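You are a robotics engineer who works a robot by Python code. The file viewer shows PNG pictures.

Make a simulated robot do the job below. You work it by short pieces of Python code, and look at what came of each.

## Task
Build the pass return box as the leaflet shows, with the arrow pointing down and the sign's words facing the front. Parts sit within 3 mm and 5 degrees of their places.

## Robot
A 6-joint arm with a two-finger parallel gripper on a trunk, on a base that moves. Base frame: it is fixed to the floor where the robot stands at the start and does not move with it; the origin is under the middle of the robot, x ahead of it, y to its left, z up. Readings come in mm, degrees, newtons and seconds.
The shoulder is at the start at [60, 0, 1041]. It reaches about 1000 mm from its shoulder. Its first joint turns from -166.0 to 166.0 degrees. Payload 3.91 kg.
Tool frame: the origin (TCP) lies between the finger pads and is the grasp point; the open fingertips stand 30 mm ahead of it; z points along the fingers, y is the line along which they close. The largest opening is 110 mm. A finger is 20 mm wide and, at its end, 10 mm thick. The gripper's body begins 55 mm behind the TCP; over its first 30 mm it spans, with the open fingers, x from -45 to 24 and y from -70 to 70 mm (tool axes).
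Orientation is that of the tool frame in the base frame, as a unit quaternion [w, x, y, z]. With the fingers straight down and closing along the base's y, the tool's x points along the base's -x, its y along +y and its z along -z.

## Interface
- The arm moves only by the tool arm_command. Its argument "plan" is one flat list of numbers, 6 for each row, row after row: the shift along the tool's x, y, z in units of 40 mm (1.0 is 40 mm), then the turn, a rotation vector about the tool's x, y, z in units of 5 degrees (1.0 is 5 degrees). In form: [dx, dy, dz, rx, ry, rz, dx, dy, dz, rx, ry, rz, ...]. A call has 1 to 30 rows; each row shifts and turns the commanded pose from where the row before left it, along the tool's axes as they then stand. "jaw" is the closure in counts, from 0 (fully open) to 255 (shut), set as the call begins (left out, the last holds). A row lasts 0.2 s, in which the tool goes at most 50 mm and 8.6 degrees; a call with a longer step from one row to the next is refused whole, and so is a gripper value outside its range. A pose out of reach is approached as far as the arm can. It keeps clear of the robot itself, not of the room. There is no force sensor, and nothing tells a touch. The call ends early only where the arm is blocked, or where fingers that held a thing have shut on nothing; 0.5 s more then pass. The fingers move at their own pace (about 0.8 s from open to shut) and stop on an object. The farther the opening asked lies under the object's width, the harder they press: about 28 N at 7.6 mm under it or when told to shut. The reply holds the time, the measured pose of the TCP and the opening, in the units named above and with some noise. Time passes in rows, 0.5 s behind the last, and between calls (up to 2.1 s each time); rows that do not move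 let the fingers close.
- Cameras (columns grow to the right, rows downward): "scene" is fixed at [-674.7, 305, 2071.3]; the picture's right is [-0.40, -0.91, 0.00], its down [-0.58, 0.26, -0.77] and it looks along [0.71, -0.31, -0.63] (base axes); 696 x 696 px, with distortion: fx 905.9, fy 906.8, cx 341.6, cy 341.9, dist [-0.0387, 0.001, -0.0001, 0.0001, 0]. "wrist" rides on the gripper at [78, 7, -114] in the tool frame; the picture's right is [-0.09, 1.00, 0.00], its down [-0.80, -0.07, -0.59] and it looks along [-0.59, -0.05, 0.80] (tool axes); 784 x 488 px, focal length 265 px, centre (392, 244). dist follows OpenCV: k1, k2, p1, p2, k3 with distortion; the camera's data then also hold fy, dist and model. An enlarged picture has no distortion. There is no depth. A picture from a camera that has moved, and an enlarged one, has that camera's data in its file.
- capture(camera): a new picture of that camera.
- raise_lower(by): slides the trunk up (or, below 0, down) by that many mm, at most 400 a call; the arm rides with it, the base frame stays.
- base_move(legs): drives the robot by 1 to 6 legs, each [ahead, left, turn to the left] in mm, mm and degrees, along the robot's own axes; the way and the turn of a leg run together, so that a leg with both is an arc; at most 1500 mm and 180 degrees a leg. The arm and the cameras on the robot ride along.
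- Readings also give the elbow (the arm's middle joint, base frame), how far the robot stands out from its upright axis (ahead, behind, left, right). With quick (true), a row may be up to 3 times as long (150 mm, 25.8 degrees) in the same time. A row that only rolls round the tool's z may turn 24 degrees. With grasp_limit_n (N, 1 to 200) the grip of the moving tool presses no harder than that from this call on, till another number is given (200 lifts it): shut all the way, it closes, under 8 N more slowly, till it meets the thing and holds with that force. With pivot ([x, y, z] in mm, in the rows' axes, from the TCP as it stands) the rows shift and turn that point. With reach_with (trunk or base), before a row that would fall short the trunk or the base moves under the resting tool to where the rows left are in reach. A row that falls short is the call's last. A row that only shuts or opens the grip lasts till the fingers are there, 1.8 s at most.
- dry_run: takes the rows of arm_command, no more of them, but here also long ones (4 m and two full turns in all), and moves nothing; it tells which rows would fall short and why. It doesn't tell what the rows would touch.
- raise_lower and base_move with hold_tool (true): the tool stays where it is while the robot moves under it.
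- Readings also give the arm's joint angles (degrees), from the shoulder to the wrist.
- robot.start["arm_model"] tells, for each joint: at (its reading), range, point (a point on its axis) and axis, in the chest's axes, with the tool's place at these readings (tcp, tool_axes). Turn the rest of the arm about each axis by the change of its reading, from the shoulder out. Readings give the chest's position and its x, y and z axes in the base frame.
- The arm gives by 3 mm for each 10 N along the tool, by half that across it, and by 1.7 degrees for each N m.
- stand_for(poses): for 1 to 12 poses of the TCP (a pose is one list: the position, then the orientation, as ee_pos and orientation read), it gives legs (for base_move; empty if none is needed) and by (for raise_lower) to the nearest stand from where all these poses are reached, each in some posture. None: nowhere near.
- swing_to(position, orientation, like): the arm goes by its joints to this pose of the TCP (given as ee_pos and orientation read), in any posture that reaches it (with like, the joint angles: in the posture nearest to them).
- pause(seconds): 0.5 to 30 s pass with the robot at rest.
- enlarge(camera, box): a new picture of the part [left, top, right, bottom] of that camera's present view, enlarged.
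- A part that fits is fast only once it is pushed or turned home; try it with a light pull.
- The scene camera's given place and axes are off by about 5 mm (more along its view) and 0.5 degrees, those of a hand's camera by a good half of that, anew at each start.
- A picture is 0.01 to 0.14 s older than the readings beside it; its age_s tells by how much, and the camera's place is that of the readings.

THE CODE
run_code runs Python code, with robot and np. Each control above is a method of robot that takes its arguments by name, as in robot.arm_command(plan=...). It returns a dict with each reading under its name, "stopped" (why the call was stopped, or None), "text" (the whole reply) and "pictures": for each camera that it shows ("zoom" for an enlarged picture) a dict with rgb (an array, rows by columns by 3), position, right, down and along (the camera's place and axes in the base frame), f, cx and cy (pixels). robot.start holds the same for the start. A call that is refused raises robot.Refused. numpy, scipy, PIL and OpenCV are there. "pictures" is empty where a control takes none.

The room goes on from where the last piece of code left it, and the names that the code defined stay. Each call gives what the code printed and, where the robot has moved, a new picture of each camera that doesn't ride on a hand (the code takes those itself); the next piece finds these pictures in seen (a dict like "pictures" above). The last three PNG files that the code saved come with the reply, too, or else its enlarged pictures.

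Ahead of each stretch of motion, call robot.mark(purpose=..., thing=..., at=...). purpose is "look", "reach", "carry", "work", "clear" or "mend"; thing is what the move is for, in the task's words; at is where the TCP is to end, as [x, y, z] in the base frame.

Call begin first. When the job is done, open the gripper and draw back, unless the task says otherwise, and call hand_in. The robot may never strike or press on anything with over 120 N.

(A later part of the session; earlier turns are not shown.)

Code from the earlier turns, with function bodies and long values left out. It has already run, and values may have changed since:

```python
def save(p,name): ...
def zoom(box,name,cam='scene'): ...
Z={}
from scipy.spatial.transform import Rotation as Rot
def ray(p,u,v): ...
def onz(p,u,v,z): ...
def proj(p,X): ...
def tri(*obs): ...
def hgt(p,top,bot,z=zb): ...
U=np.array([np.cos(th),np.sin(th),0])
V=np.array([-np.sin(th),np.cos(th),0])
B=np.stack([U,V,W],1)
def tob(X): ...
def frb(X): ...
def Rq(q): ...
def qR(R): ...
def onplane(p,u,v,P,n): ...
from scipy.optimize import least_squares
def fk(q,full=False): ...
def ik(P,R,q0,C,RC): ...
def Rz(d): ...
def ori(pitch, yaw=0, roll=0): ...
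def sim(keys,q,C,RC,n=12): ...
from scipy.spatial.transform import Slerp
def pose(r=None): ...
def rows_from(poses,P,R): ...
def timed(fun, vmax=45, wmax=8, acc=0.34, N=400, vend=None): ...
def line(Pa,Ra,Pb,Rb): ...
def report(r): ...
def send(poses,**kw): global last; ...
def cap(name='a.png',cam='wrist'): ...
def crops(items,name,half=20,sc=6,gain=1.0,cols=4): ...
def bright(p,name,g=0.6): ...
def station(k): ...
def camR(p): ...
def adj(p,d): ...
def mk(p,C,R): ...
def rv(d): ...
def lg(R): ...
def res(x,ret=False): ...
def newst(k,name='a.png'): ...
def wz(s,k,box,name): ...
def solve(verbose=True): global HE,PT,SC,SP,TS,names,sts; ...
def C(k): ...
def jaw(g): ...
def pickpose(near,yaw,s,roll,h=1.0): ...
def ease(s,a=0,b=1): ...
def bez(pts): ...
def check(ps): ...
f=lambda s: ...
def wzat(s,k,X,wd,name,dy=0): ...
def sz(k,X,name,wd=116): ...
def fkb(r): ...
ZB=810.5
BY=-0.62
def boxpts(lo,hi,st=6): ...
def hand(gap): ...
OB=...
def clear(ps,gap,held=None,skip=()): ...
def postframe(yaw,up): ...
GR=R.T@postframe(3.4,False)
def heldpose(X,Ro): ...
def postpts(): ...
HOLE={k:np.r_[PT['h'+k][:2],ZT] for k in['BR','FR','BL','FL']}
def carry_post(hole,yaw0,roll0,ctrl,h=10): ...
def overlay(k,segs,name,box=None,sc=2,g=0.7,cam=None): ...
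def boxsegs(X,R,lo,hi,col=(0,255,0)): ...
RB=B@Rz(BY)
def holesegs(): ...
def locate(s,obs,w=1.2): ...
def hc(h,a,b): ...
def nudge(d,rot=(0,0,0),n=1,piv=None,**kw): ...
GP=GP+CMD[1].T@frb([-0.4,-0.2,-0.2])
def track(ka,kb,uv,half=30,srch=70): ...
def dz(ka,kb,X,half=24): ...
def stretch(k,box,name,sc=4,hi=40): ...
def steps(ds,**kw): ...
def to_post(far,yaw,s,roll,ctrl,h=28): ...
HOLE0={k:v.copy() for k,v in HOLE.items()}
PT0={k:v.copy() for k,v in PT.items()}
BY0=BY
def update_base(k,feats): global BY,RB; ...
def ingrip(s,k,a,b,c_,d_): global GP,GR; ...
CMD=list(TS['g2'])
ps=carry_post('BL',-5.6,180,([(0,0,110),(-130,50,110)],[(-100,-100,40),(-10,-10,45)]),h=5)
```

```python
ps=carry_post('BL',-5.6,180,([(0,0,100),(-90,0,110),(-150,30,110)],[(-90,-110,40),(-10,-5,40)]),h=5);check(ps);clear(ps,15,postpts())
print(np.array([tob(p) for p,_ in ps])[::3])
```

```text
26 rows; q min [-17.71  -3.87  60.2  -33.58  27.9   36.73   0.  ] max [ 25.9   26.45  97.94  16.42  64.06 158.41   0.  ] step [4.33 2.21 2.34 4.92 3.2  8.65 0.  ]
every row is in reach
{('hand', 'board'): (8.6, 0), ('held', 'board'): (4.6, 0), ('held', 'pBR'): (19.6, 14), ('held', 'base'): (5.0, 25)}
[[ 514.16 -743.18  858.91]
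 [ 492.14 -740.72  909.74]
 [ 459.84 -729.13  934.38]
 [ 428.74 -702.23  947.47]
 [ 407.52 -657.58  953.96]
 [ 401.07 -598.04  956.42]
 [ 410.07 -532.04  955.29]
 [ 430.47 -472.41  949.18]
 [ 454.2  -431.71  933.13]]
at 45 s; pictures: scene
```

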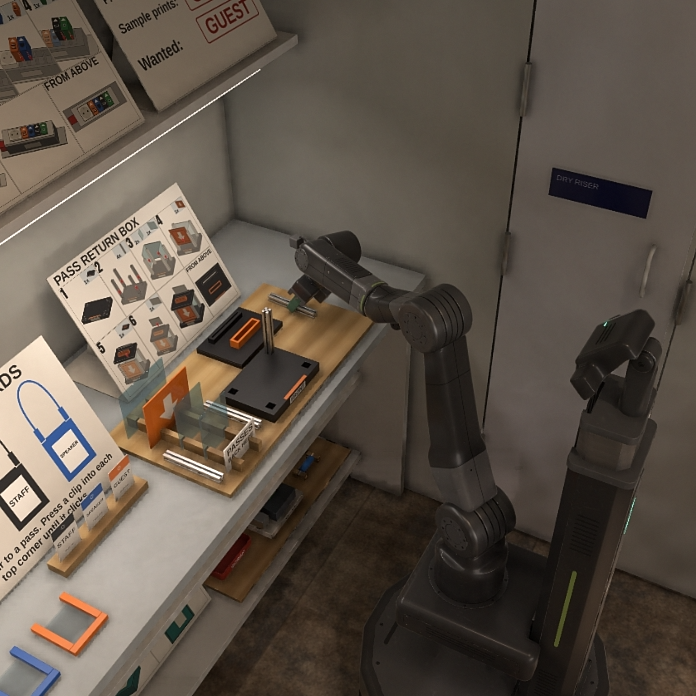

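```python
ps=carry_post('BL',-5.6,180,([(0,0,100),(-90,0,110),(-155,30,110)],[(-90,-110,40),(-10,-5,40)]),h=8)
robot.mark(purpose='carry',thing='second post',at=(ps[-1][0]-[0,0,26]).tolist())
send(ps)
def lookhole(s,hole):
    newst(s,'d.png');wzat(s,s+'a',HOLE[hole]+[0,0,5],131,'a.png');sz('s'+s,HOLE[hole]+[0,0,55],'c.png')
    u,v=np.round(proj(C('s'+s),HOLE[hole]));print('scene crop origin',u-60,v-80)
    overlay('s'+s,holesegs(),'b.png',[u-60,v-80,u+60,v+40],6)
    bright(Z[s+'a'],'a.png',0.7);save(Z['s'+s],'c.png')
lookhole('i1','BL')
```

```text
t 50.7 stop None P(b) [ 460.24 -424.3   924.8 ] err [ 0.54  1.97 -0.46] rot err [ 0.36 -0.26 -0.15] gap 15.5 q [-18.0, 2.5, 0.0, 97.4, -33.5, 28.3, 40.7]
i1 [ 460.24 -424.3   924.8 ] cam [  77.01    6.58 -113.3 ] [ 0.18 -0.06 -0.11]
scene crop origin 307.0 394.0
at 51 s; pictures: scene, b.png, a.png, c.png
```

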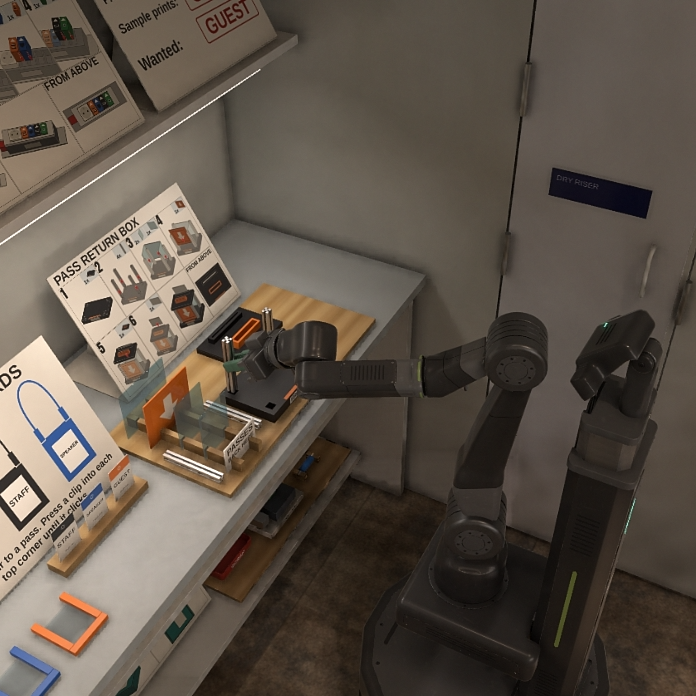

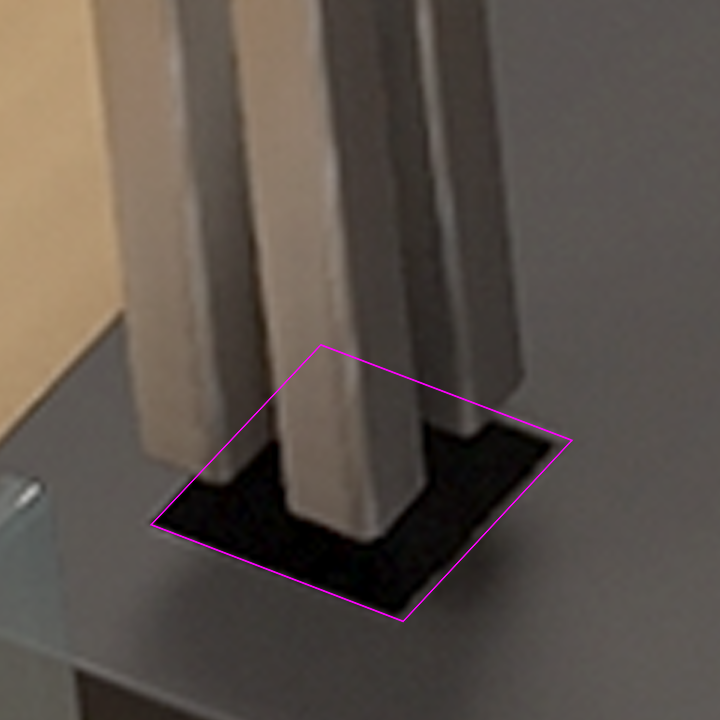

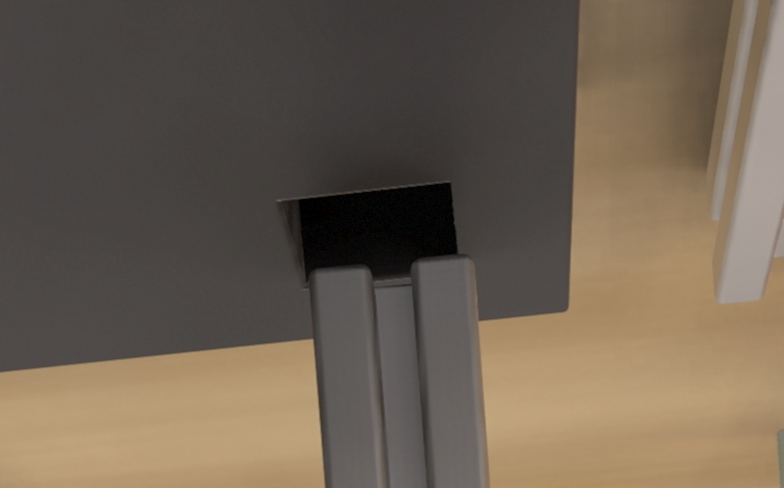

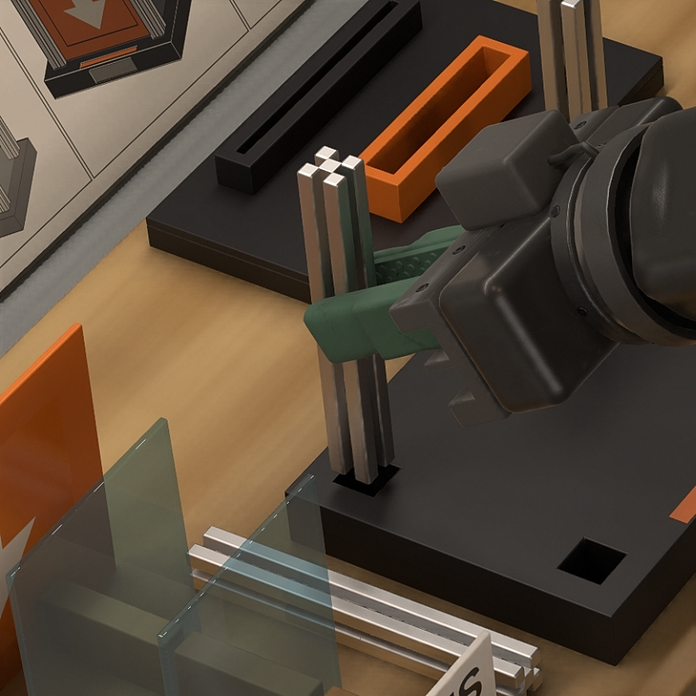

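```python
def footfit(s,hole,wuv,suv,topuv,yaw=0):
    global GP,CMD
    n=(B@Rz(BY+yaw))[:,0];P,R=TS[s]
    f=lambda X:np.r_[(proj(C(s+'a'),X-n*7.5)-wuv)/2,(proj(C('s'+s),X)-suv)/0.6,(X-P-R@GP)/1.0]
    q=least_squares(f,P+R@GP);X=q.x;print('res',q.fun,'foot-hole',tob(X-HOLE[hole]))
    GP=(X-P)@R;e=tob(lg(R@GR@postframe(BY+yaw,True).T));print('tilt',e,'top pred-obs',proj(C('s'+s),X-130*(R@GR)[:,2])-topuv)
    CMD=[P,R];return tob(X-HOLE[hole]),e
locate('i1',[('i1a',hc('BL',-1,-1),276,201),('i1a',hc('BL',-1,1),455,180.5),('i1a',hc('BL',1,-1),302,290),('i1a',PT['bBL'],569,311.5)])
o,e=footfit('i1','BL',(391,261.5),np.array([337,421])/6+(307,394),(330.5,166))
```

```text
res [-0.32 -0.09 -0.38  0.5   0.21  0.22  0.32 -1.79] true-ee [ 0.02 -0.51 -1.48] true-cmd [ 0.56  1.46 -1.94] [ 0.3  -0.06 -0.16]
res [-0.14 -0.04 -0.24 -0.01 -0.68 -0.46  0.16] foot-hole [-0.18  1.88  6.25]
tilt [ 0.3  -0.06 -0.16] top pred-obs [-0.79 -1.93]
at 51 s; pictures: none, as the robot has not moved
```

```python
def wtrack(ka,kb,uv,half=22):
    # shift of a patch between two wrist zooms of equal scale, in the first one's pixels
    d,sc=track(ka,kb,uv,half,70);return d-np.array([Z[kb]['cx']-Z[ka]['cx'],Z[kb]['cy']-Z[ka]['cy']]),sc
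def recheck(s0,s,hole,X0_,yaw=0):
    newst(s,'d.png');wzat(s,s+'a',HOLE[hole]+[0,0,5],131,'a.png');sz('s'+s,HOLE[hole]+[0,0,55],'c.png')
    n=(B@Rz(BY+yaw));top=X0_+[0,0,130];cs=C('s'+s0);cw=C(s0+'a')
    ds,m=track('s'+s0,'s'+s,proj(cs,top),24)
    cor=[HOLE[hole]+n@np.array([-8.5,b,0]) for b in(-8,8)];dw=[wtrack(s0+'a',s+'a',proj(cw,c)-[0,8],16) for c in cor]
    f=lambda d:np.concatenate([(proj(cs,top+d)-proj(cs,top)-ds)/0.5]+[(proj(cw,c-d)-proj(cw,c)-w_[0])/2 for c,w_ in zip(cor,dw)])
    q=least_squares(f,np.zeros(3));o=tob(X0_+q.x-HOLE[hole]);print('match',m,[w_[1] for w_ in dw],'res',q.fun,'foot-hole',o)
    u,v=np.round(proj(C('s'+s),HOLE[hole]));overlay('s'+s,holesegs(),'b.png',[u-60,v-80,u+60,v+40],6);bright(Z[s+'a'],'a.png',0.7)
    return o
Xf=CMD[0]+CMD[1]@GP
nudge((-o[0],-o[1],1.8-o[2]),-e,n=2,piv=GP)
o=recheck('i1','i2','BL',Xf)
```

```text
t 51.4 stop None P(b) [ 459.75 -426.07  922.3 ] err [-0.78  0.25  3.4 ] rot err [-0.11 -0.37 -0.11] gap 15.5 q [-17.7, 2.5, 0.0, 98.5, -34.9, 27.2, 41.7]
i2 [ 459.75 -426.07  922.3 ] cam [  78.82    6.59 -113.58] [ 0.07 -0.09 -0.13]
match 0.9723948240280151 [0.8119112253189087, 0.9872044920921326] res [-0.17 -3.18 -2.17  1.94  0.48  1.03] foot-hole [-0.32 -1.12  1.14]
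at 51 s; pictures: scene, c.png, b.png, a.png
```

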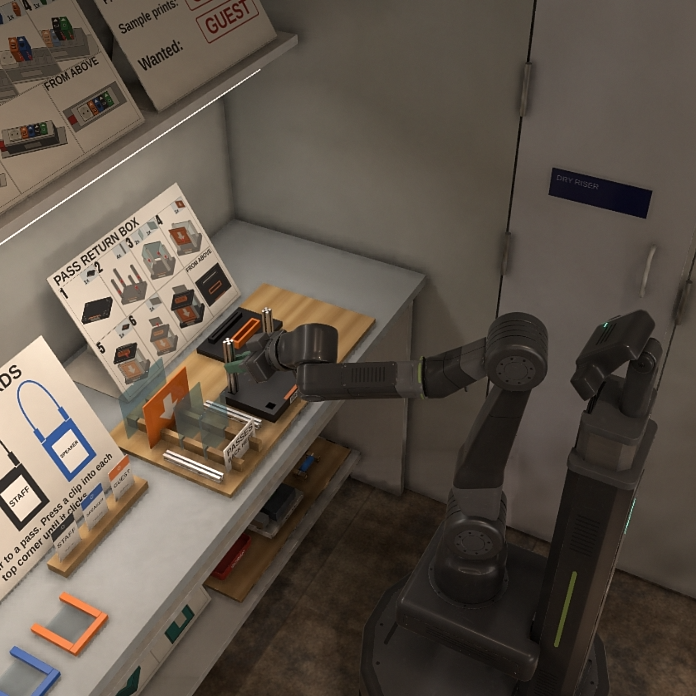

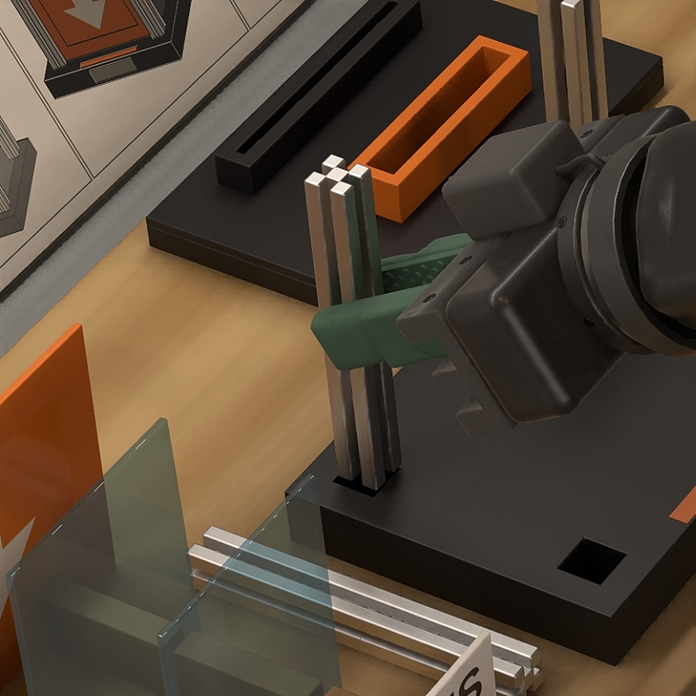

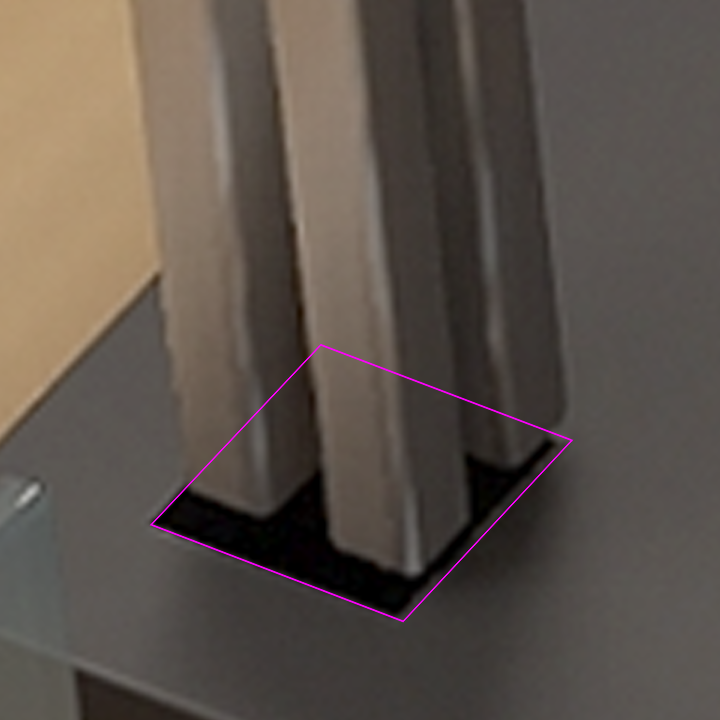

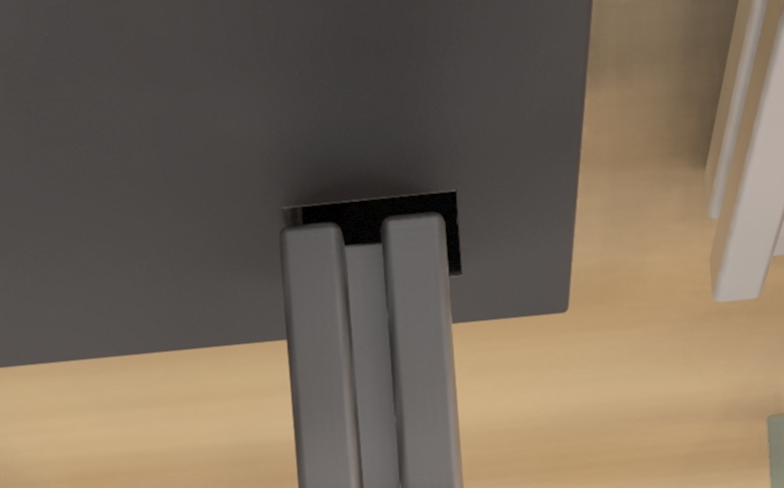

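```python
def insert(s0,s,hole,corr,h,yaw=0):
    n=Rz(yaw)[:,0];top=HOLE[hole]+[0,0,130+h]
    steps([(corr[0],corr[1],-0.4),(0,0,-(h+3.6)/2),(0,0,-(h+3.6)/2)])
    sz('s'+s,HOLE[hole]+[0,0,55],'a.png');o=dz('s'+s0,'s'+s,top)
    if o[1]>-(h+2.2):print('NOT ENTERED');newst(s,'d.png');wzat(s,s+'a',HOLE[hole]+[0,0,5],131,'b.png');return False
    robot.mark(purpose='work',thing='post',at=(CMD[0]-[0,0,14]).tolist())
    steps([(0,0,-5),(0,0,-5),(0,0,-4),n*0.9+(0,0,-3.5)])
    sz('s'+s,HOLE[hole]+[0,0,55],'a.png');o=dz('s'+s0,'s'+s,top);print('depth',-o[1]-h)
    newst(s,'d.png');wzat(s,s+'a',HOLE[hole]+[0,0,5],131,'b.png');return True
insert('i2','i3','BL',(0.55,0.8),2.3)
```

```text
t 52.5 stop None P(b) [ 461.12 -427.4   914.  ] err [ 0.05 -1.88  1.4 ] rot err [ 0.09 -0.06  0.2 ] gap 15.5 q [-17.4, 3.0, 0.0, 99.0, -34.8, 26.3, 41.7]
  moved side 1.82 z -6.70 (match 0.97)
t 53.5 stop None P(b) [ 460.92 -426.35  902.  ] err [-1.05 -0.83  6.9 ] rot err [-0.26 -0.31 -0.07] gap 15.5 q [-17.1, 3.7, 0.0, 101.4, -39.2, 23.6, 46.1]
  moved side 1.91 z -19.02 (match 0.96)
depth 16.71730345366477
i3 [ 460.92 -426.35  902.  ] cam [  79.23    7.55 -111.07] [-0.03  0.06 -0.04]
at 53 s; pictures: scene, a.png, d.png, b.png
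```

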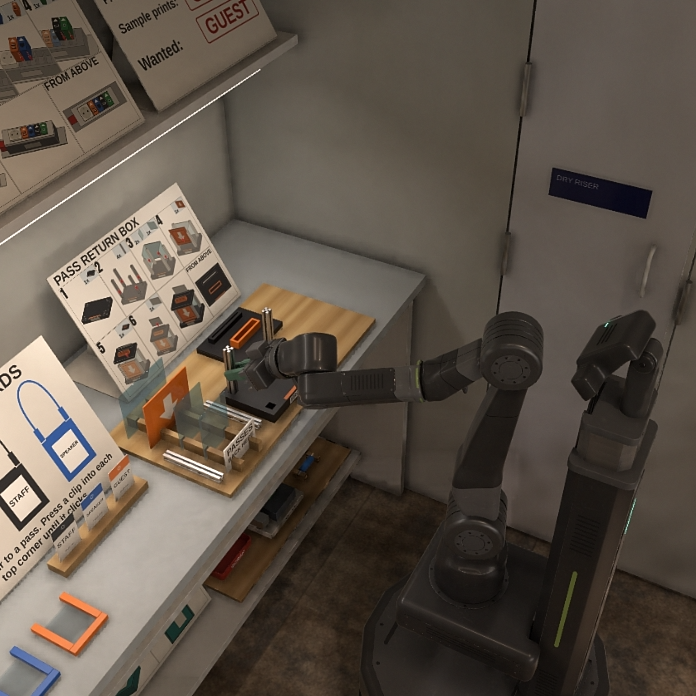

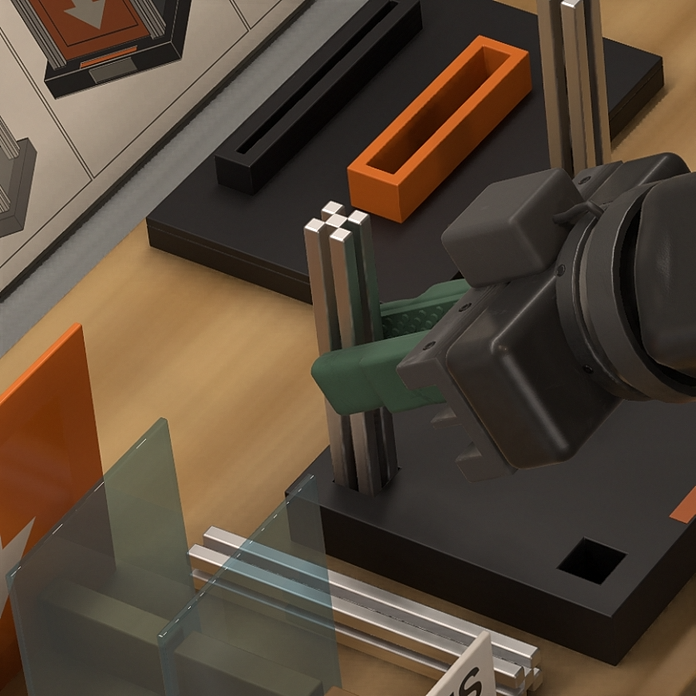

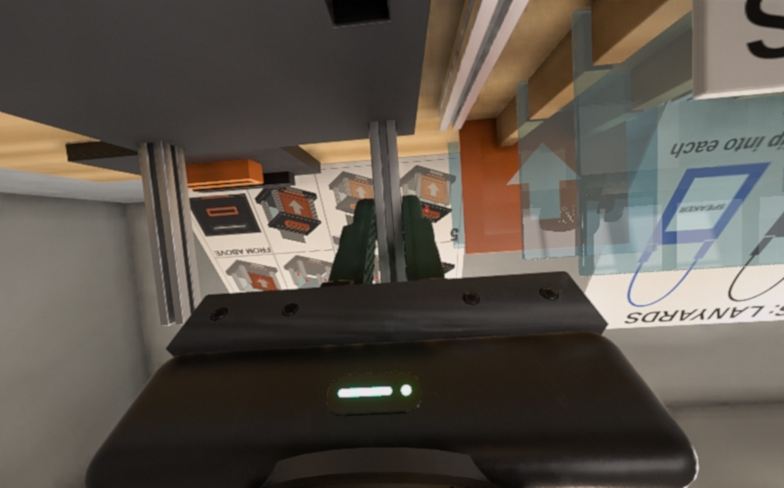

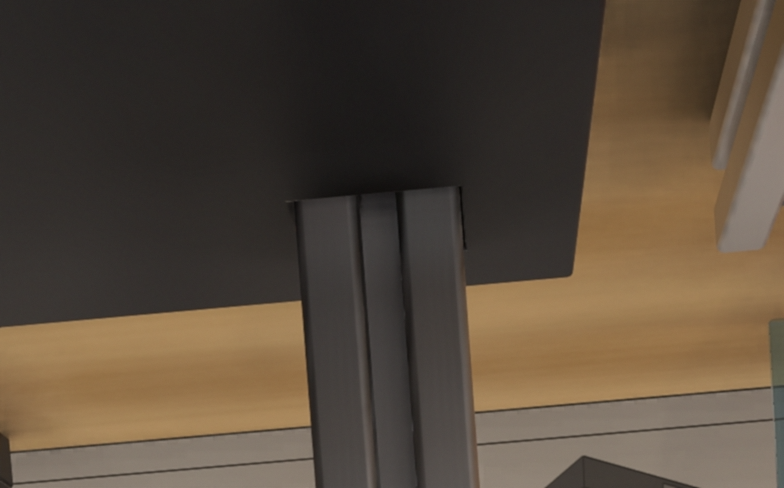

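```python
print('top',tob(onplane(C('si3'),337,219.5,HOLE['BL'],V)))
robot.mark(purpose='clear',thing='second post',at=(CMD[0]-30*U).tolist())
steps([(-0.8,0,3.5),(0,0,0)],jaw=jaw(24))
OB['pBL']=((479,-435,830),(495,-418.5,945))
def handsegs(P,R,gap):
    h=gap/2
    return sum([boxsegs(P,R,lo,hi) for lo,hi in [((-10,h,0),(10,h+10,30)),((-10,-h,0),(10,-h-10,30)),((-24,-54,-105),(24,54,-55)),((-47,-30,-112),(-24,30,-75)),((64,-12,-143),(106,26,-100))]],[])
overlay('grip4',handsegs(*TS['w4'],22.6),'a.png',[220,30,620,430],2)
overlay('grip2',handsegs(*TS['w2'],110),'b.png',[100,60,660,660],1.4)
for n,k,pts in [('p1','rack2',[(44,388),(16,418),(357,556),(383,530)]),('p1','w1rack',[(690.5,410),(645,441.5),(422,81),(472,39.5)]),('p2','rack2',[(284,89),(260,115),(590,236),(612,210)]),('p2','w1base',[(751,219),(723,240),(505,15),(531,-7)])]:
    Q=np.array([tob(onz(C(k),*uv,825.6)) for uv in pts]);far,near=Q[:2].mean(0),Q[2:].mean(0);d=far-near
    print(n,k,near,far,np.degrees(np.arctan2(d[1],d[0])))
print([tob(onz(C('w3b'),*uv,825.6)) for uv in [(563,317),(651,308)]])
for n,obs in dict(s2L=[('w1rack',581,429),('w2rack',692,361),('rack2',233,198)],s2R=[('w1rack2',138,190),('w2rack',361,391),('rack2',385,39)],s1L=[('w1rack2',506,136),('w2rack2',607,201),('rack1',393,352)],s1R=[('w1rack2',241,311),('w2rack2',309,225),('rack1',545,194)],bkL=[('w1rack2',751,340),('rack1',54,286),('w0',568,450)]).items():
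    X,e=tri(*[(C(k),u,v) for k,u,v in obs]);PT[n]=X;print(n,tob(X),e)
print(tob(onz(C('rack1'),310,44,920)))
```

```text
top [ 487.2  -426.76  944.43]
t 54.4 stop None P(b) [ 462.47 -426.8   899.  ] err [ 1.3  -1.28  0.4 ] rot err [-0.48  0.14  0.13] gap 24.3 q [-17.1, 3.6, 0.0, 101.3, -38.5, 24.0, 45.3]
p1 rack2 [ 384.64 -229.6   825.6 ] [ 513.22 -229.72  825.6 ] -0.05471113934922179
p1 w1rack [ 383.5  -229.19  825.6 ] [ 512.75 -231.    825.6 ] -0.8008512243185026
p2 rack2 [ 395.31 -381.36  825.6 ] [ 524.12 -380.01  825.6 ] 0.6005484746136949
p2 w1base [ 396.   -382.13  825.6 ] [ 524.14 -380.15  825.6 ] 0.882296047777168
[array([ 395.44, -388.68,  825.6 ]), array([ 395.36, -373.73,  825.6 ])]
s2L [ 443.78 -260.23  920.04] [0.32, 0.5, 0.42]
s2R [ 443.16 -341.6   919.65] [0.05, 0.16, 0.15]
s1L [ 496.73 -260.69  919.83] [0.2, 0.17, 0.03]
s1R [ 495.97 -342.28  920.2 ] [0.43, 0.16, 0.4]
bkL [ 609.11 -236.75  919.75] [0.3, 0.15, 0.26]
[ 607.92 -368.19  920.  ]
at 54 s; pictures: scene, a.png, b.png
```

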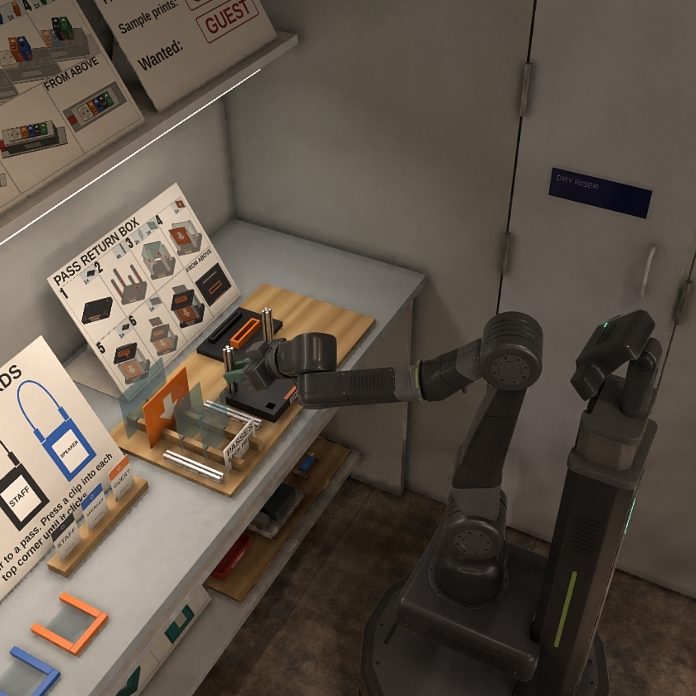

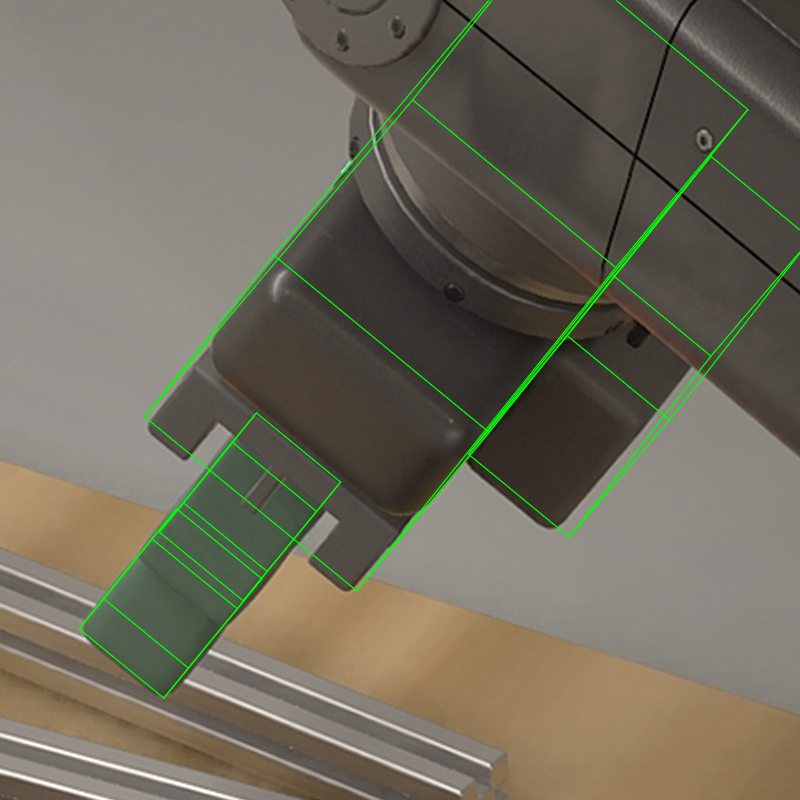

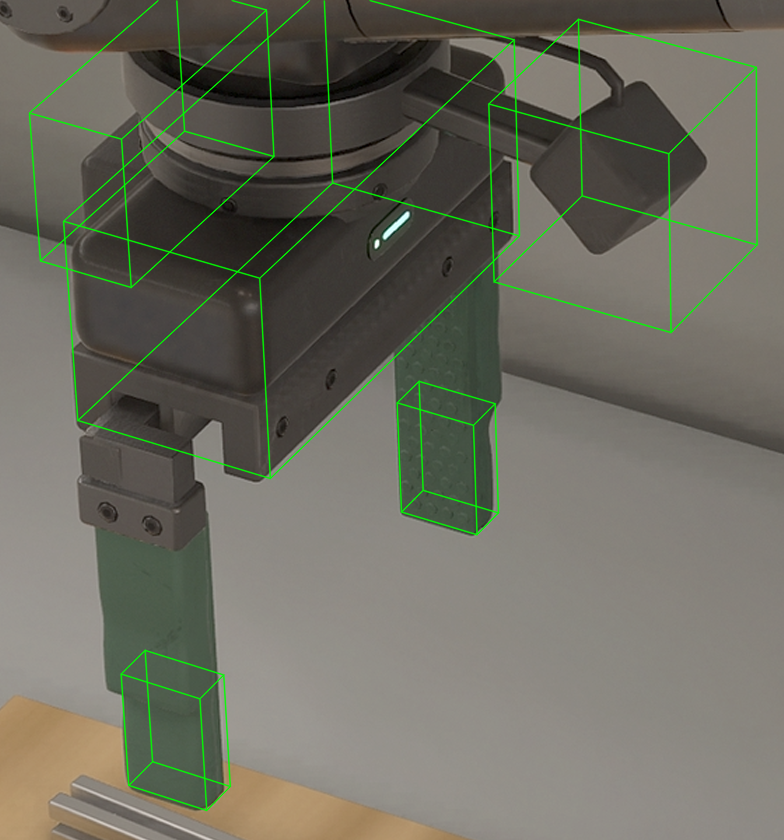

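```python
robot.mark(purpose='clear',thing='second post',at=(CMD[0]+[0,0,100]).tolist())
last=r=robot.raise_lower(by=100);CMD[0]=CMD[0]+[0,0,100];report(r)
def hand(gap):
    h=gap/2
    L=[boxpts((-10,s*h,0),(10,s*(h+10),30),4) for s in(1,-1)]+[boxpts((-11,s*h,-55),(11,s*(h+15.5),2),4) for s in(1,-1)]
    L+=[boxpts((-24,-55,-100),(24,55,-55),5),boxpts((-46,-25,-100),(-24,25,-66)),boxpts((-34,-34,-140),(34,34,-100),10),boxpts((-42,-50,-250),(42,50,-140),12),boxpts((66,-10,-140),(104,24,-103))]
    return np.vstack(L)
OB['s2']=((441.5,-342,810),(445.5,-259,920));OB['sign']=((386.5,-351,810),(390.5,-250,870))
AL=62
def goto(Pe,o0,o1,ctrl,t0=0.0,t1=1.0,Re=None,vmax=35,wmax=8.4,acc=0.4):
    Ps,Rs=CMD;o0=np.array(o0,float);o1=np.array(o1,float)
    d0=lg(Rs@ori(*o0).T);d1=np.zeros(3) if Re is None else lg(Re@ori(*o1).T)
    fp=bez([Ps]+[Ps+frb(c) for c in ctrl[0]]+[Pe+frb(c) for c in ctrl[1]]+[Pe])
    def f(s):
        t=min(1,max(0,(s-t0)/(t1-t0)));return fp(s),rv(d0*(1-t)+d1*t)@ori(*(o0+(o1-o0)*t))
    return timed(f,vmax=vmax,wmax=wmax,acc=acc)
Pg,Rg=pickpose(np.array([524.3,-380.1,0]),0.6,-83,-180,h=1.3)
ps=goto(Pg+[0,0,30],(33,BY,0),(AL,0.6,-180),([(-25,20,0)],[(-10,0,130),(0,0,70)]),0,0.72)
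check(ps);clear(ps+[(Pg,Rg)],24)
```

```text
t 56.2 stop None P(b) [ 461.73 -427.11  999.1 ] err [ 0.55 -1.59  0.5 ] rot err [-0.48  0.14  0.13] gap 24.3 q [-17.1, 3.7, 0.0, 101.4, -38.7, 24.0, 45.5]
26 rows; q min [ -23.18    2.92   88.57  -37.39   24.69 -152.62    0.  ] max [-17.52  13.49 101.18 -12.08  55.75  41.59   0.  ] step [0.67 1.49 3.42 2.16 4.55 9.88 0.  ]
every row is in reach
{('hand', 's2'): (10.5, 26), ('hand', 'base'): (1.9, 26), ('hand', 'rail1'): (19.6, 26), ('hand', 'board'): (1.3, 26), ('hand', 'sign'): (10.3, 26)}
at 56 s; pictures: scene
```

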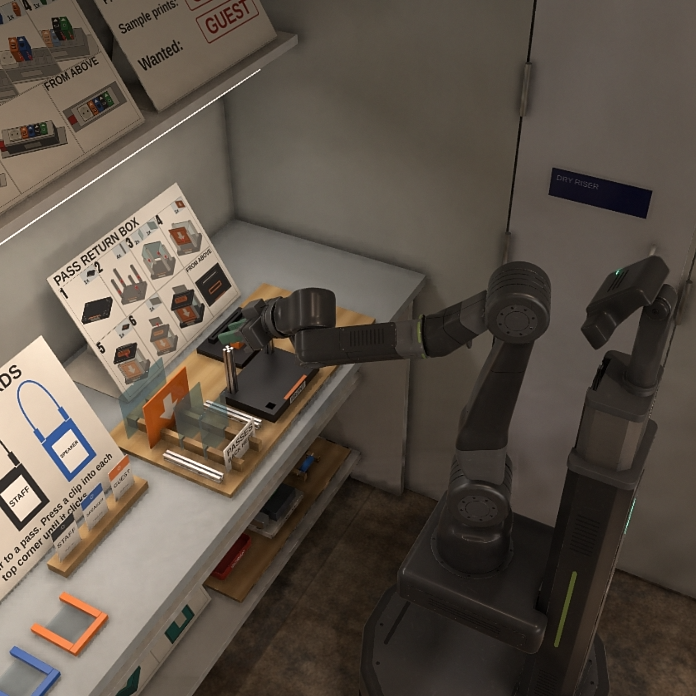

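```python
robot.mark(purpose='reach',thing='third post',at=Pg.tolist())
send(ps,jaw=jaw(21))
newst('a3','a.png');wz('a3','a3a',[250,60,630,296],'b.png');sz('sa3',CMD[0]+[0,0,10],'c.png')
```

```text
t 61.7 stop None P(b) [ 436.89 -383.21  871.3 ] err [ 0.84 -2.19 -1.68] rot err [-0.41 -0.08  0.07] gap 21.3 q [-22.5, 13.7, 0.0, 96.9, -14.7, 44.0, -150.4]
a3 [ 436.89 -383.21  871.3 ] cam [  79.56    7.99 -112.89] [ 0.12 -0.17 -0.  ]
at 62 s; pictures: scene, a.png, b.png, c.png
```

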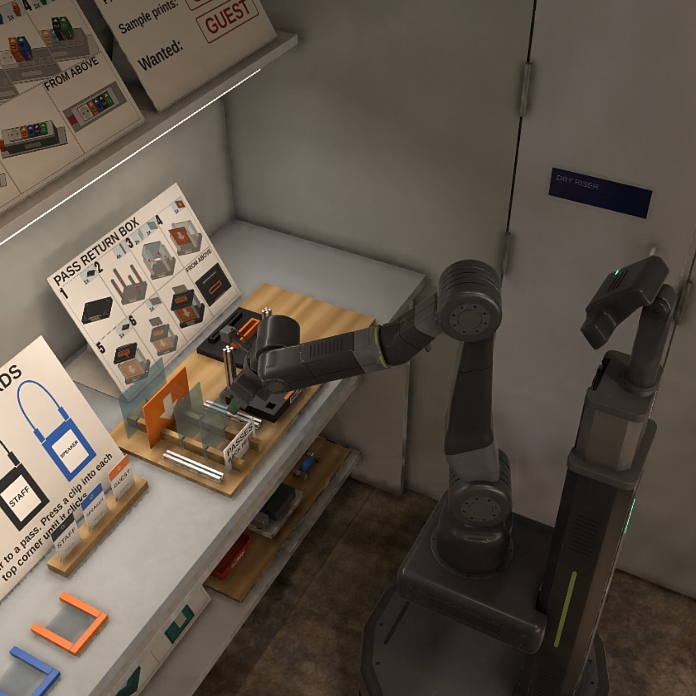

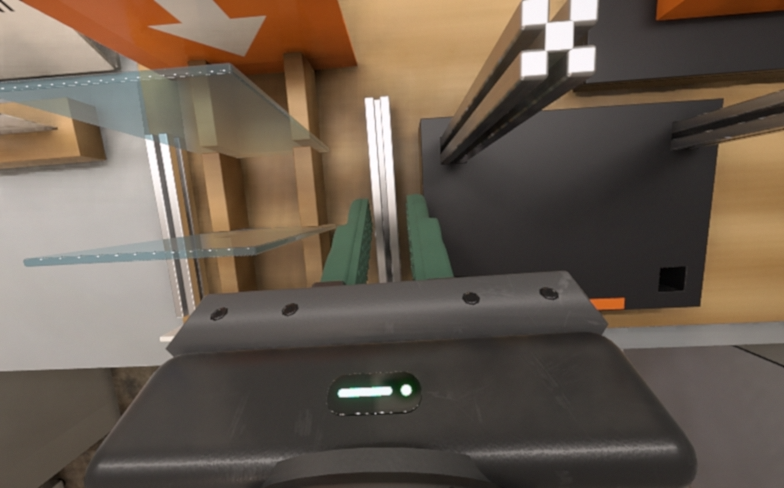

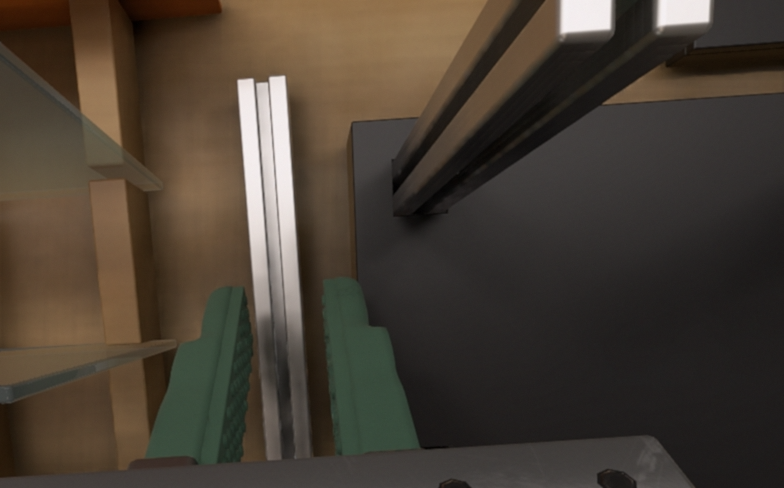

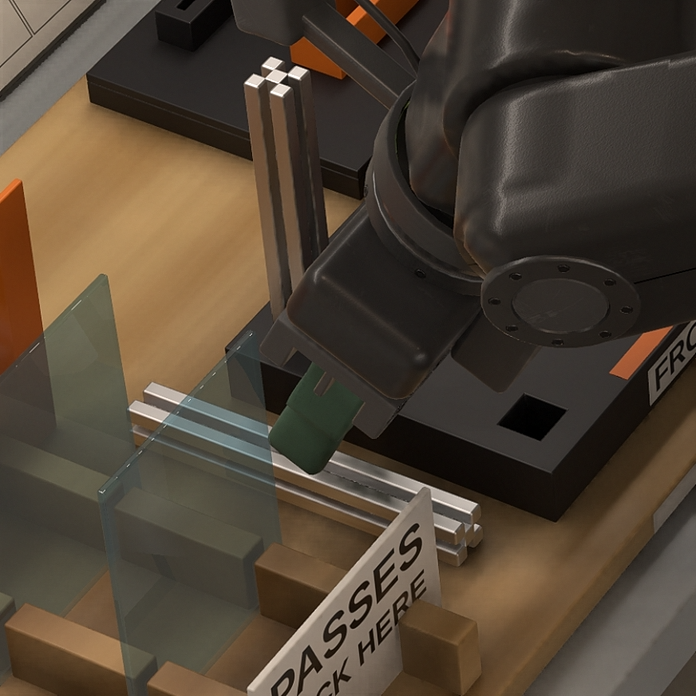

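```python
locate('a3',[('a3a',PT['bBL'],352,122),('a3a',frb([524.3,-380.1,825.6]),261.5,78),('a3',PT['bBR'],722.5,98.5),('a3',PT['bFR'],700,306),('a3',PT['hFR'],672.5,279),('a3',PT['sBR'],625,297.5),('a3',PT['s2L'],25,263),('a3',PT['s2R'],253,250.5),('a3',PT['s1R'],228,67.5)])
Q=np.array([tob(onz(C('a3a'),*uv,825.6)) for uv in [(238,80),(285,76),(266,459),(311,457)]]);d=Q[:2].mean(0)-Q[2:].mean(0);print(Q[:2].mean(0),Q[2:].mean(0),np.degrees(np.arctan2(d[1],d[0])))
print('BL top',tob(onz(C('a3'),559.5,35.5,944.5)))
```

```text
res [ 0.02 -2.75 -2.75 -5.22  1.12 -1.18  0.96  1.07  0.54  0.44  0.17  0.93 -5.38 -3.77  1.36 -4.22  5.31 15.73] true-ee [-0.03 -1.03 -1.13] true-cmd [ 0.8  -3.22 -2.81] [-0.41 -0.32  0.07]
[ 523.36 -380.53  825.6 ] [ 402.12 -380.72  825.6 ] 0.0917409437646655
BL top [ 486.27 -426.09  944.5 ]
at 62 s; pictures: none, as the robot has not moved
```

```python
locate('a3',[('a3a',PT['bBL'],352,122),('a3a',frb([524.3,-380.1,825.6]),261.5,78),('a3',PT['bBR'],722.5,98.5),('a3',PT['bFR'],700,306),('a3',PT['hFR'],672.5,279),('a3',PT['sBR'],625,297.5)])
for n in['s2L','s2R','s1R']:print(n,proj(C('a3'),PT[n]))
Q=np.array([tob(onz(C('a3a'),*uv,825.6)) for uv in [(238,80),(285,76),(266,459),(311,457)]]);d=Q[:2].mean(0)-Q[2:].mean(0);print(Q[:2].mean(0),Q[2:].mean(0),np.degrees(np.arctan2(d[1],d[0])))
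print('BL top',tob(onz(C('a3'),559.5,35.5,944.5)))
wz('a3','a3b',[0,40,380,276],'a.png')
Z['rack1b']=zoom([110,350,226,466],'b.png')
for uv in[(545,200),(397,355),(533,408),(451,100),(310,50)]:print(track('rack1','rack1b',uv,16,12))
```

```text
res [ 1.45  1.13 -0.79 -1.    0.34 -0.33 -0.33  0.43 -0.52  0.16 -0.59  0.56] true-ee [ 0.61 -0.67 -0.12] true-cmd [ 1.45 -2.86 -1.8 ] [-0.33 -0.11 -0.04]
s2L [ 28.02 262.97]
s2R [256.7  250.06]
s1R [233.96  81.37]
[ 524.11 -380.22  825.6 ] [ 402.28 -380.16  825.6 ] -0.027417823935385492
BL top [ 487.51 -426.36  944.5 ]
(array([-8.93, -3.75], dtype=float32), 0.9853619337081909)
(array([-4.36, 12.  ]), 0.8717316389083862)
(array([-0.01,  0.02], dtype=float32), 0.9888763427734375)
(array([-0.06, -0.04], dtype=float32), 0.9981038570404053)
(array([0.02, 0.03], dtype=float32), 0.9982532858848572)
at 62 s; pictures: a.png, b.png
```

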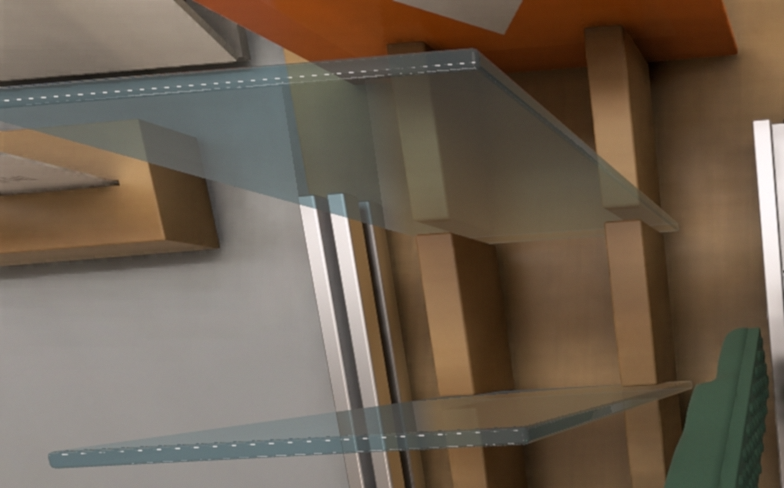

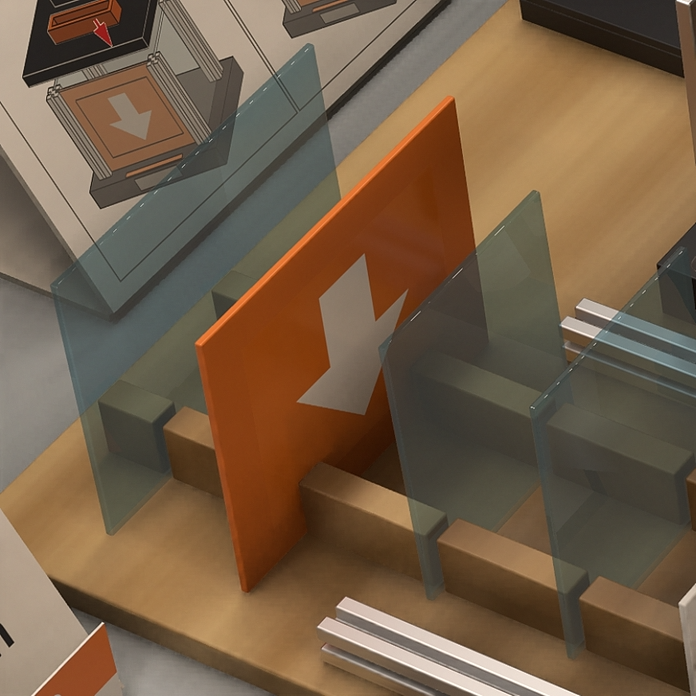

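```python
CMD=list(TS['a3'])
Pg,Rg=pickpose(np.array([524.1,-380.2,0]),0.2,-83,-180,h=1.3)
ps=goto(Pg,(AL,0.2,-180),(AL,0.2,-180),([],[(0,0,24)]),0,0.5,vmax=14,acc=0.5)
send(ps)
send([(Pg,Rg)],jaw=255)
newst('g3','a.png');wz('g3','g3a',[270,50,510,290],'b.png')
```

```text
t 62.8 stop None P(b) [ 434.76 -378.63  845.6 ] err [-1.09  1.88  2.62] rot err [0.07 0.14 0.33] gap 21.3 q [-23.0, 15.4, 0.0, 99.6, -15.6, 39.9, -148.4]
t 63.6 stop None P(b) [ 434.21 -378.84  845.6 ] err [-1.63  1.67  2.62] rot err [0.13 0.15 0.08] gap 15.2 q [-23.0, 15.3, 0.0, 99.7, -15.8, 39.9, -147.9]
g3 [ 434.21 -378.84  845.6 ] cam [  78.86    7.19 -110.92] [ 0.01 -0.13 -0.07]
at 64 s; pictures: scene, a.png, b.png
```

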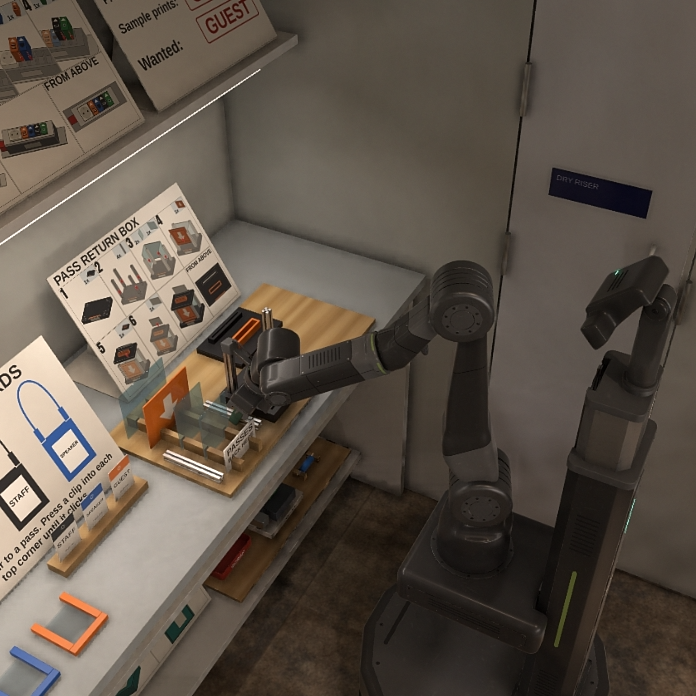

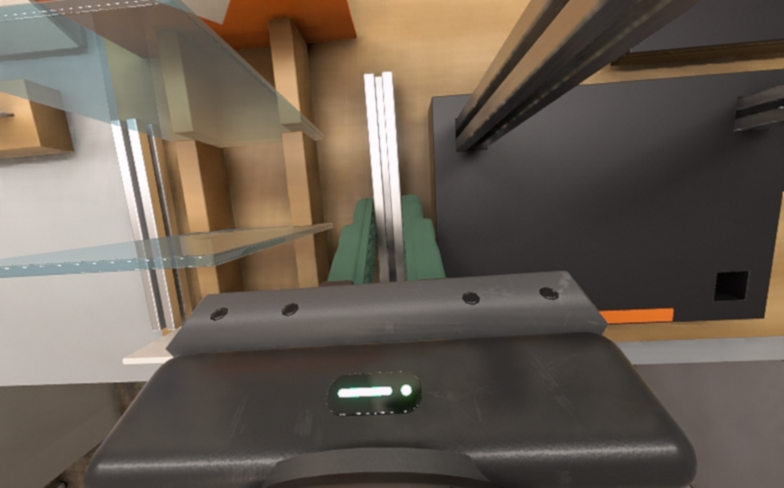

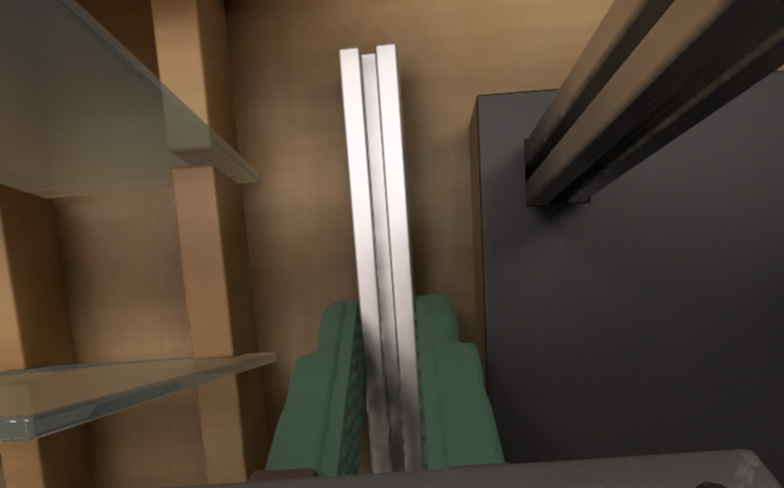

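```python
locate('g3',[('g3a',PT['bBL'],476.5,95.5),('g3',PT['bFR'],765,318.5),('g3',PT['hFR'],731.5,286),('g3',PT['sBR'],673.5,308.5)])
ingrip('g3','g3a',(339,49.5),(396,44),(371,472),(420,471))
CMD=list(TS['g3'])
def gosl(Pe,Re,ctrl,t0=0.0,t1=1.0,vmax=35,wmax=8.4,acc=0.4):
    Ps,Rs=CMD;sl=Slerp([0,1],Rot.from_matrix([Rs,Re]))
    fp=bez([Ps]+[Ps+frb(c) for c in ctrl[0]]+[Pe+frb(c) for c in ctrl[1]]+[Pe])
    return timed(lambda s:(fp(s),sl(min(1,max(0,(s-t0)/(t1-t0)))).as_matrix()),vmax=vmax,wmax=wmax,acc=acc)
Pe,Re=heldpose(HOLE['FL']+[0,0,8],postframe(BY+90,True));print(tob(Pe))
ps=gosl(Pe,Re,([(-5,0,100),(-20,0,130)],[(0,10,50),(0,0,35)]),0.17,0.92);check(ps);clear(ps,15,postpts())
```

```text
res [ 0.5  -0.34 -1.23  0.01  0.81  0.8   0.8   0.41] true-ee [ 1.05 -1.13 -0.79] true-cmd [-0.58  0.54  1.82] [0.13 0.18 0.02]
yaw img -0.6080386696981275 tool 0.22325676864748814
[65.78  0.3  64.91] [ 0.88 -0.    0.47]
[ 397.14 -452.08  928.97]
19 rows; q min [ -23.09   10.47   69.72  -14.96   42.14 -151.83    0.  ] max [  16.61   23.29   98.41   59.57  100.49 -105.58    0.  ] step [3.13 1.94 4.71 6.08 7.13 4.01 0.  ]
every row is in reach
{('hand', 'base'): (7.6, 0), ('hand', 'sign'): (16.7, 0), ('hand', 's2'): (11.1, 0), ('hand', 'rail1'): (23.9, 0), ('hand', 'board'): (7.5, 0), ('held', 'base'): (8.0, 18), ('held', 'sign'): (22.0, 0), ('held', 'board'): (4.5, 0), ('held', 'pBL'): (0.0, 6)}
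at 64 s; pictures: scene
```

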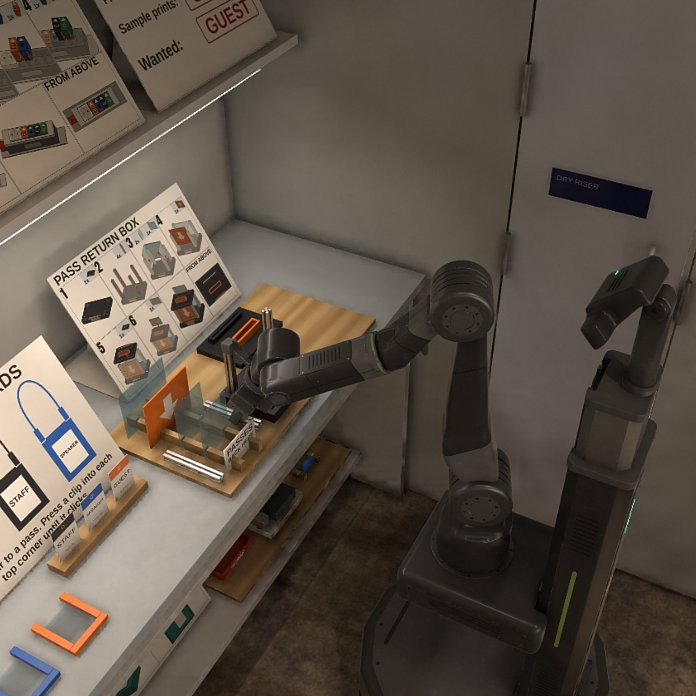

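```python
ps=gosl(Pe,Re,([(-5,0,90),(-75,0,115),(-85,0,125)],[(-20,10,40),(0,0,30)]),0.26,0.94);check(ps);clear(ps,15,postpts())
print(np.array([tob(p) for p,_ in ps])[::2])
```

```text
20 rows; q min [ -24.74    5.29   73.19  -15.     42.11 -150.3     0.  ] max [  16.61   23.29   98.52   59.35  100.19 -106.35    0.  ] step [3.44 3.46 3.4  5.79 5.92 4.07 0.  ]
every row is in reach
{('hand', 'base'): (7.6, 0), ('hand', 'sign'): (16.7, 0), ('hand', 's2'): (11.3, 0), ('hand', 'rail1'): (23.8, 0), ('hand', 'board'): (7.4, 0), ('held', 'base'): (8.0, 19), ('held', 'sign'): (21.9, 1), ('held', 'board'): (4.4, 0), ('held', 'pBL'): (19.4, 5)}
[[ 433.9  -379.97  858.03]
 [ 412.22 -380.58  913.26]
 [ 387.72 -385.23  943.31]
 [ 377.54 -391.91  954.05]
 [ 372.96 -401.71  960.13]
 [ 373.67 -413.86  962.39]
 [ 378.34 -426.83  961.3 ]
 [ 385.1  -438.61  957.02]
 [ 391.78 -447.22  949.41]
 [ 395.97 -451.26  939.4 ]]
at 64 s; pictures: scene
```

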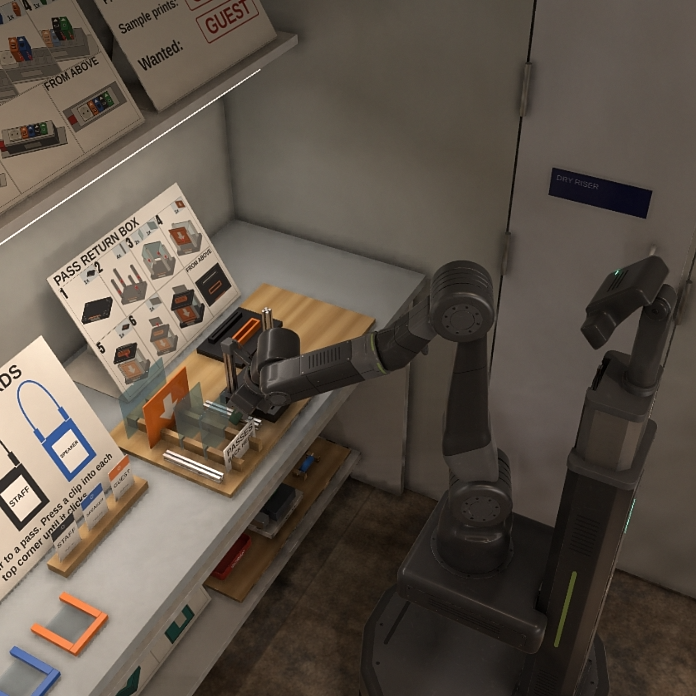

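```python
robot.mark(purpose='carry',thing='third post',at=(ps[-1][0]-[0,0,26]).tolist())
send(ps)
lookhole('j1','FL')
```

```text
t 68.7 stop None P(b) [ 397.01 -450.66  930.7 ] err [-0.13  1.42  1.73] rot err [ 0.22 -0.12  0.28] gap 15.2 q [16.4, 23.1, 0.0, 77.3, 59.3, 99.3, -107.2]
j1 [ 397.01 -450.66  930.7 ] cam [  78.35    6.36 -113.64] [ 0.17  0.09 -0.03]
scene crop origin 299.0 397.0
at 69 s; pictures: scene, b.png, a.png, c.png
```

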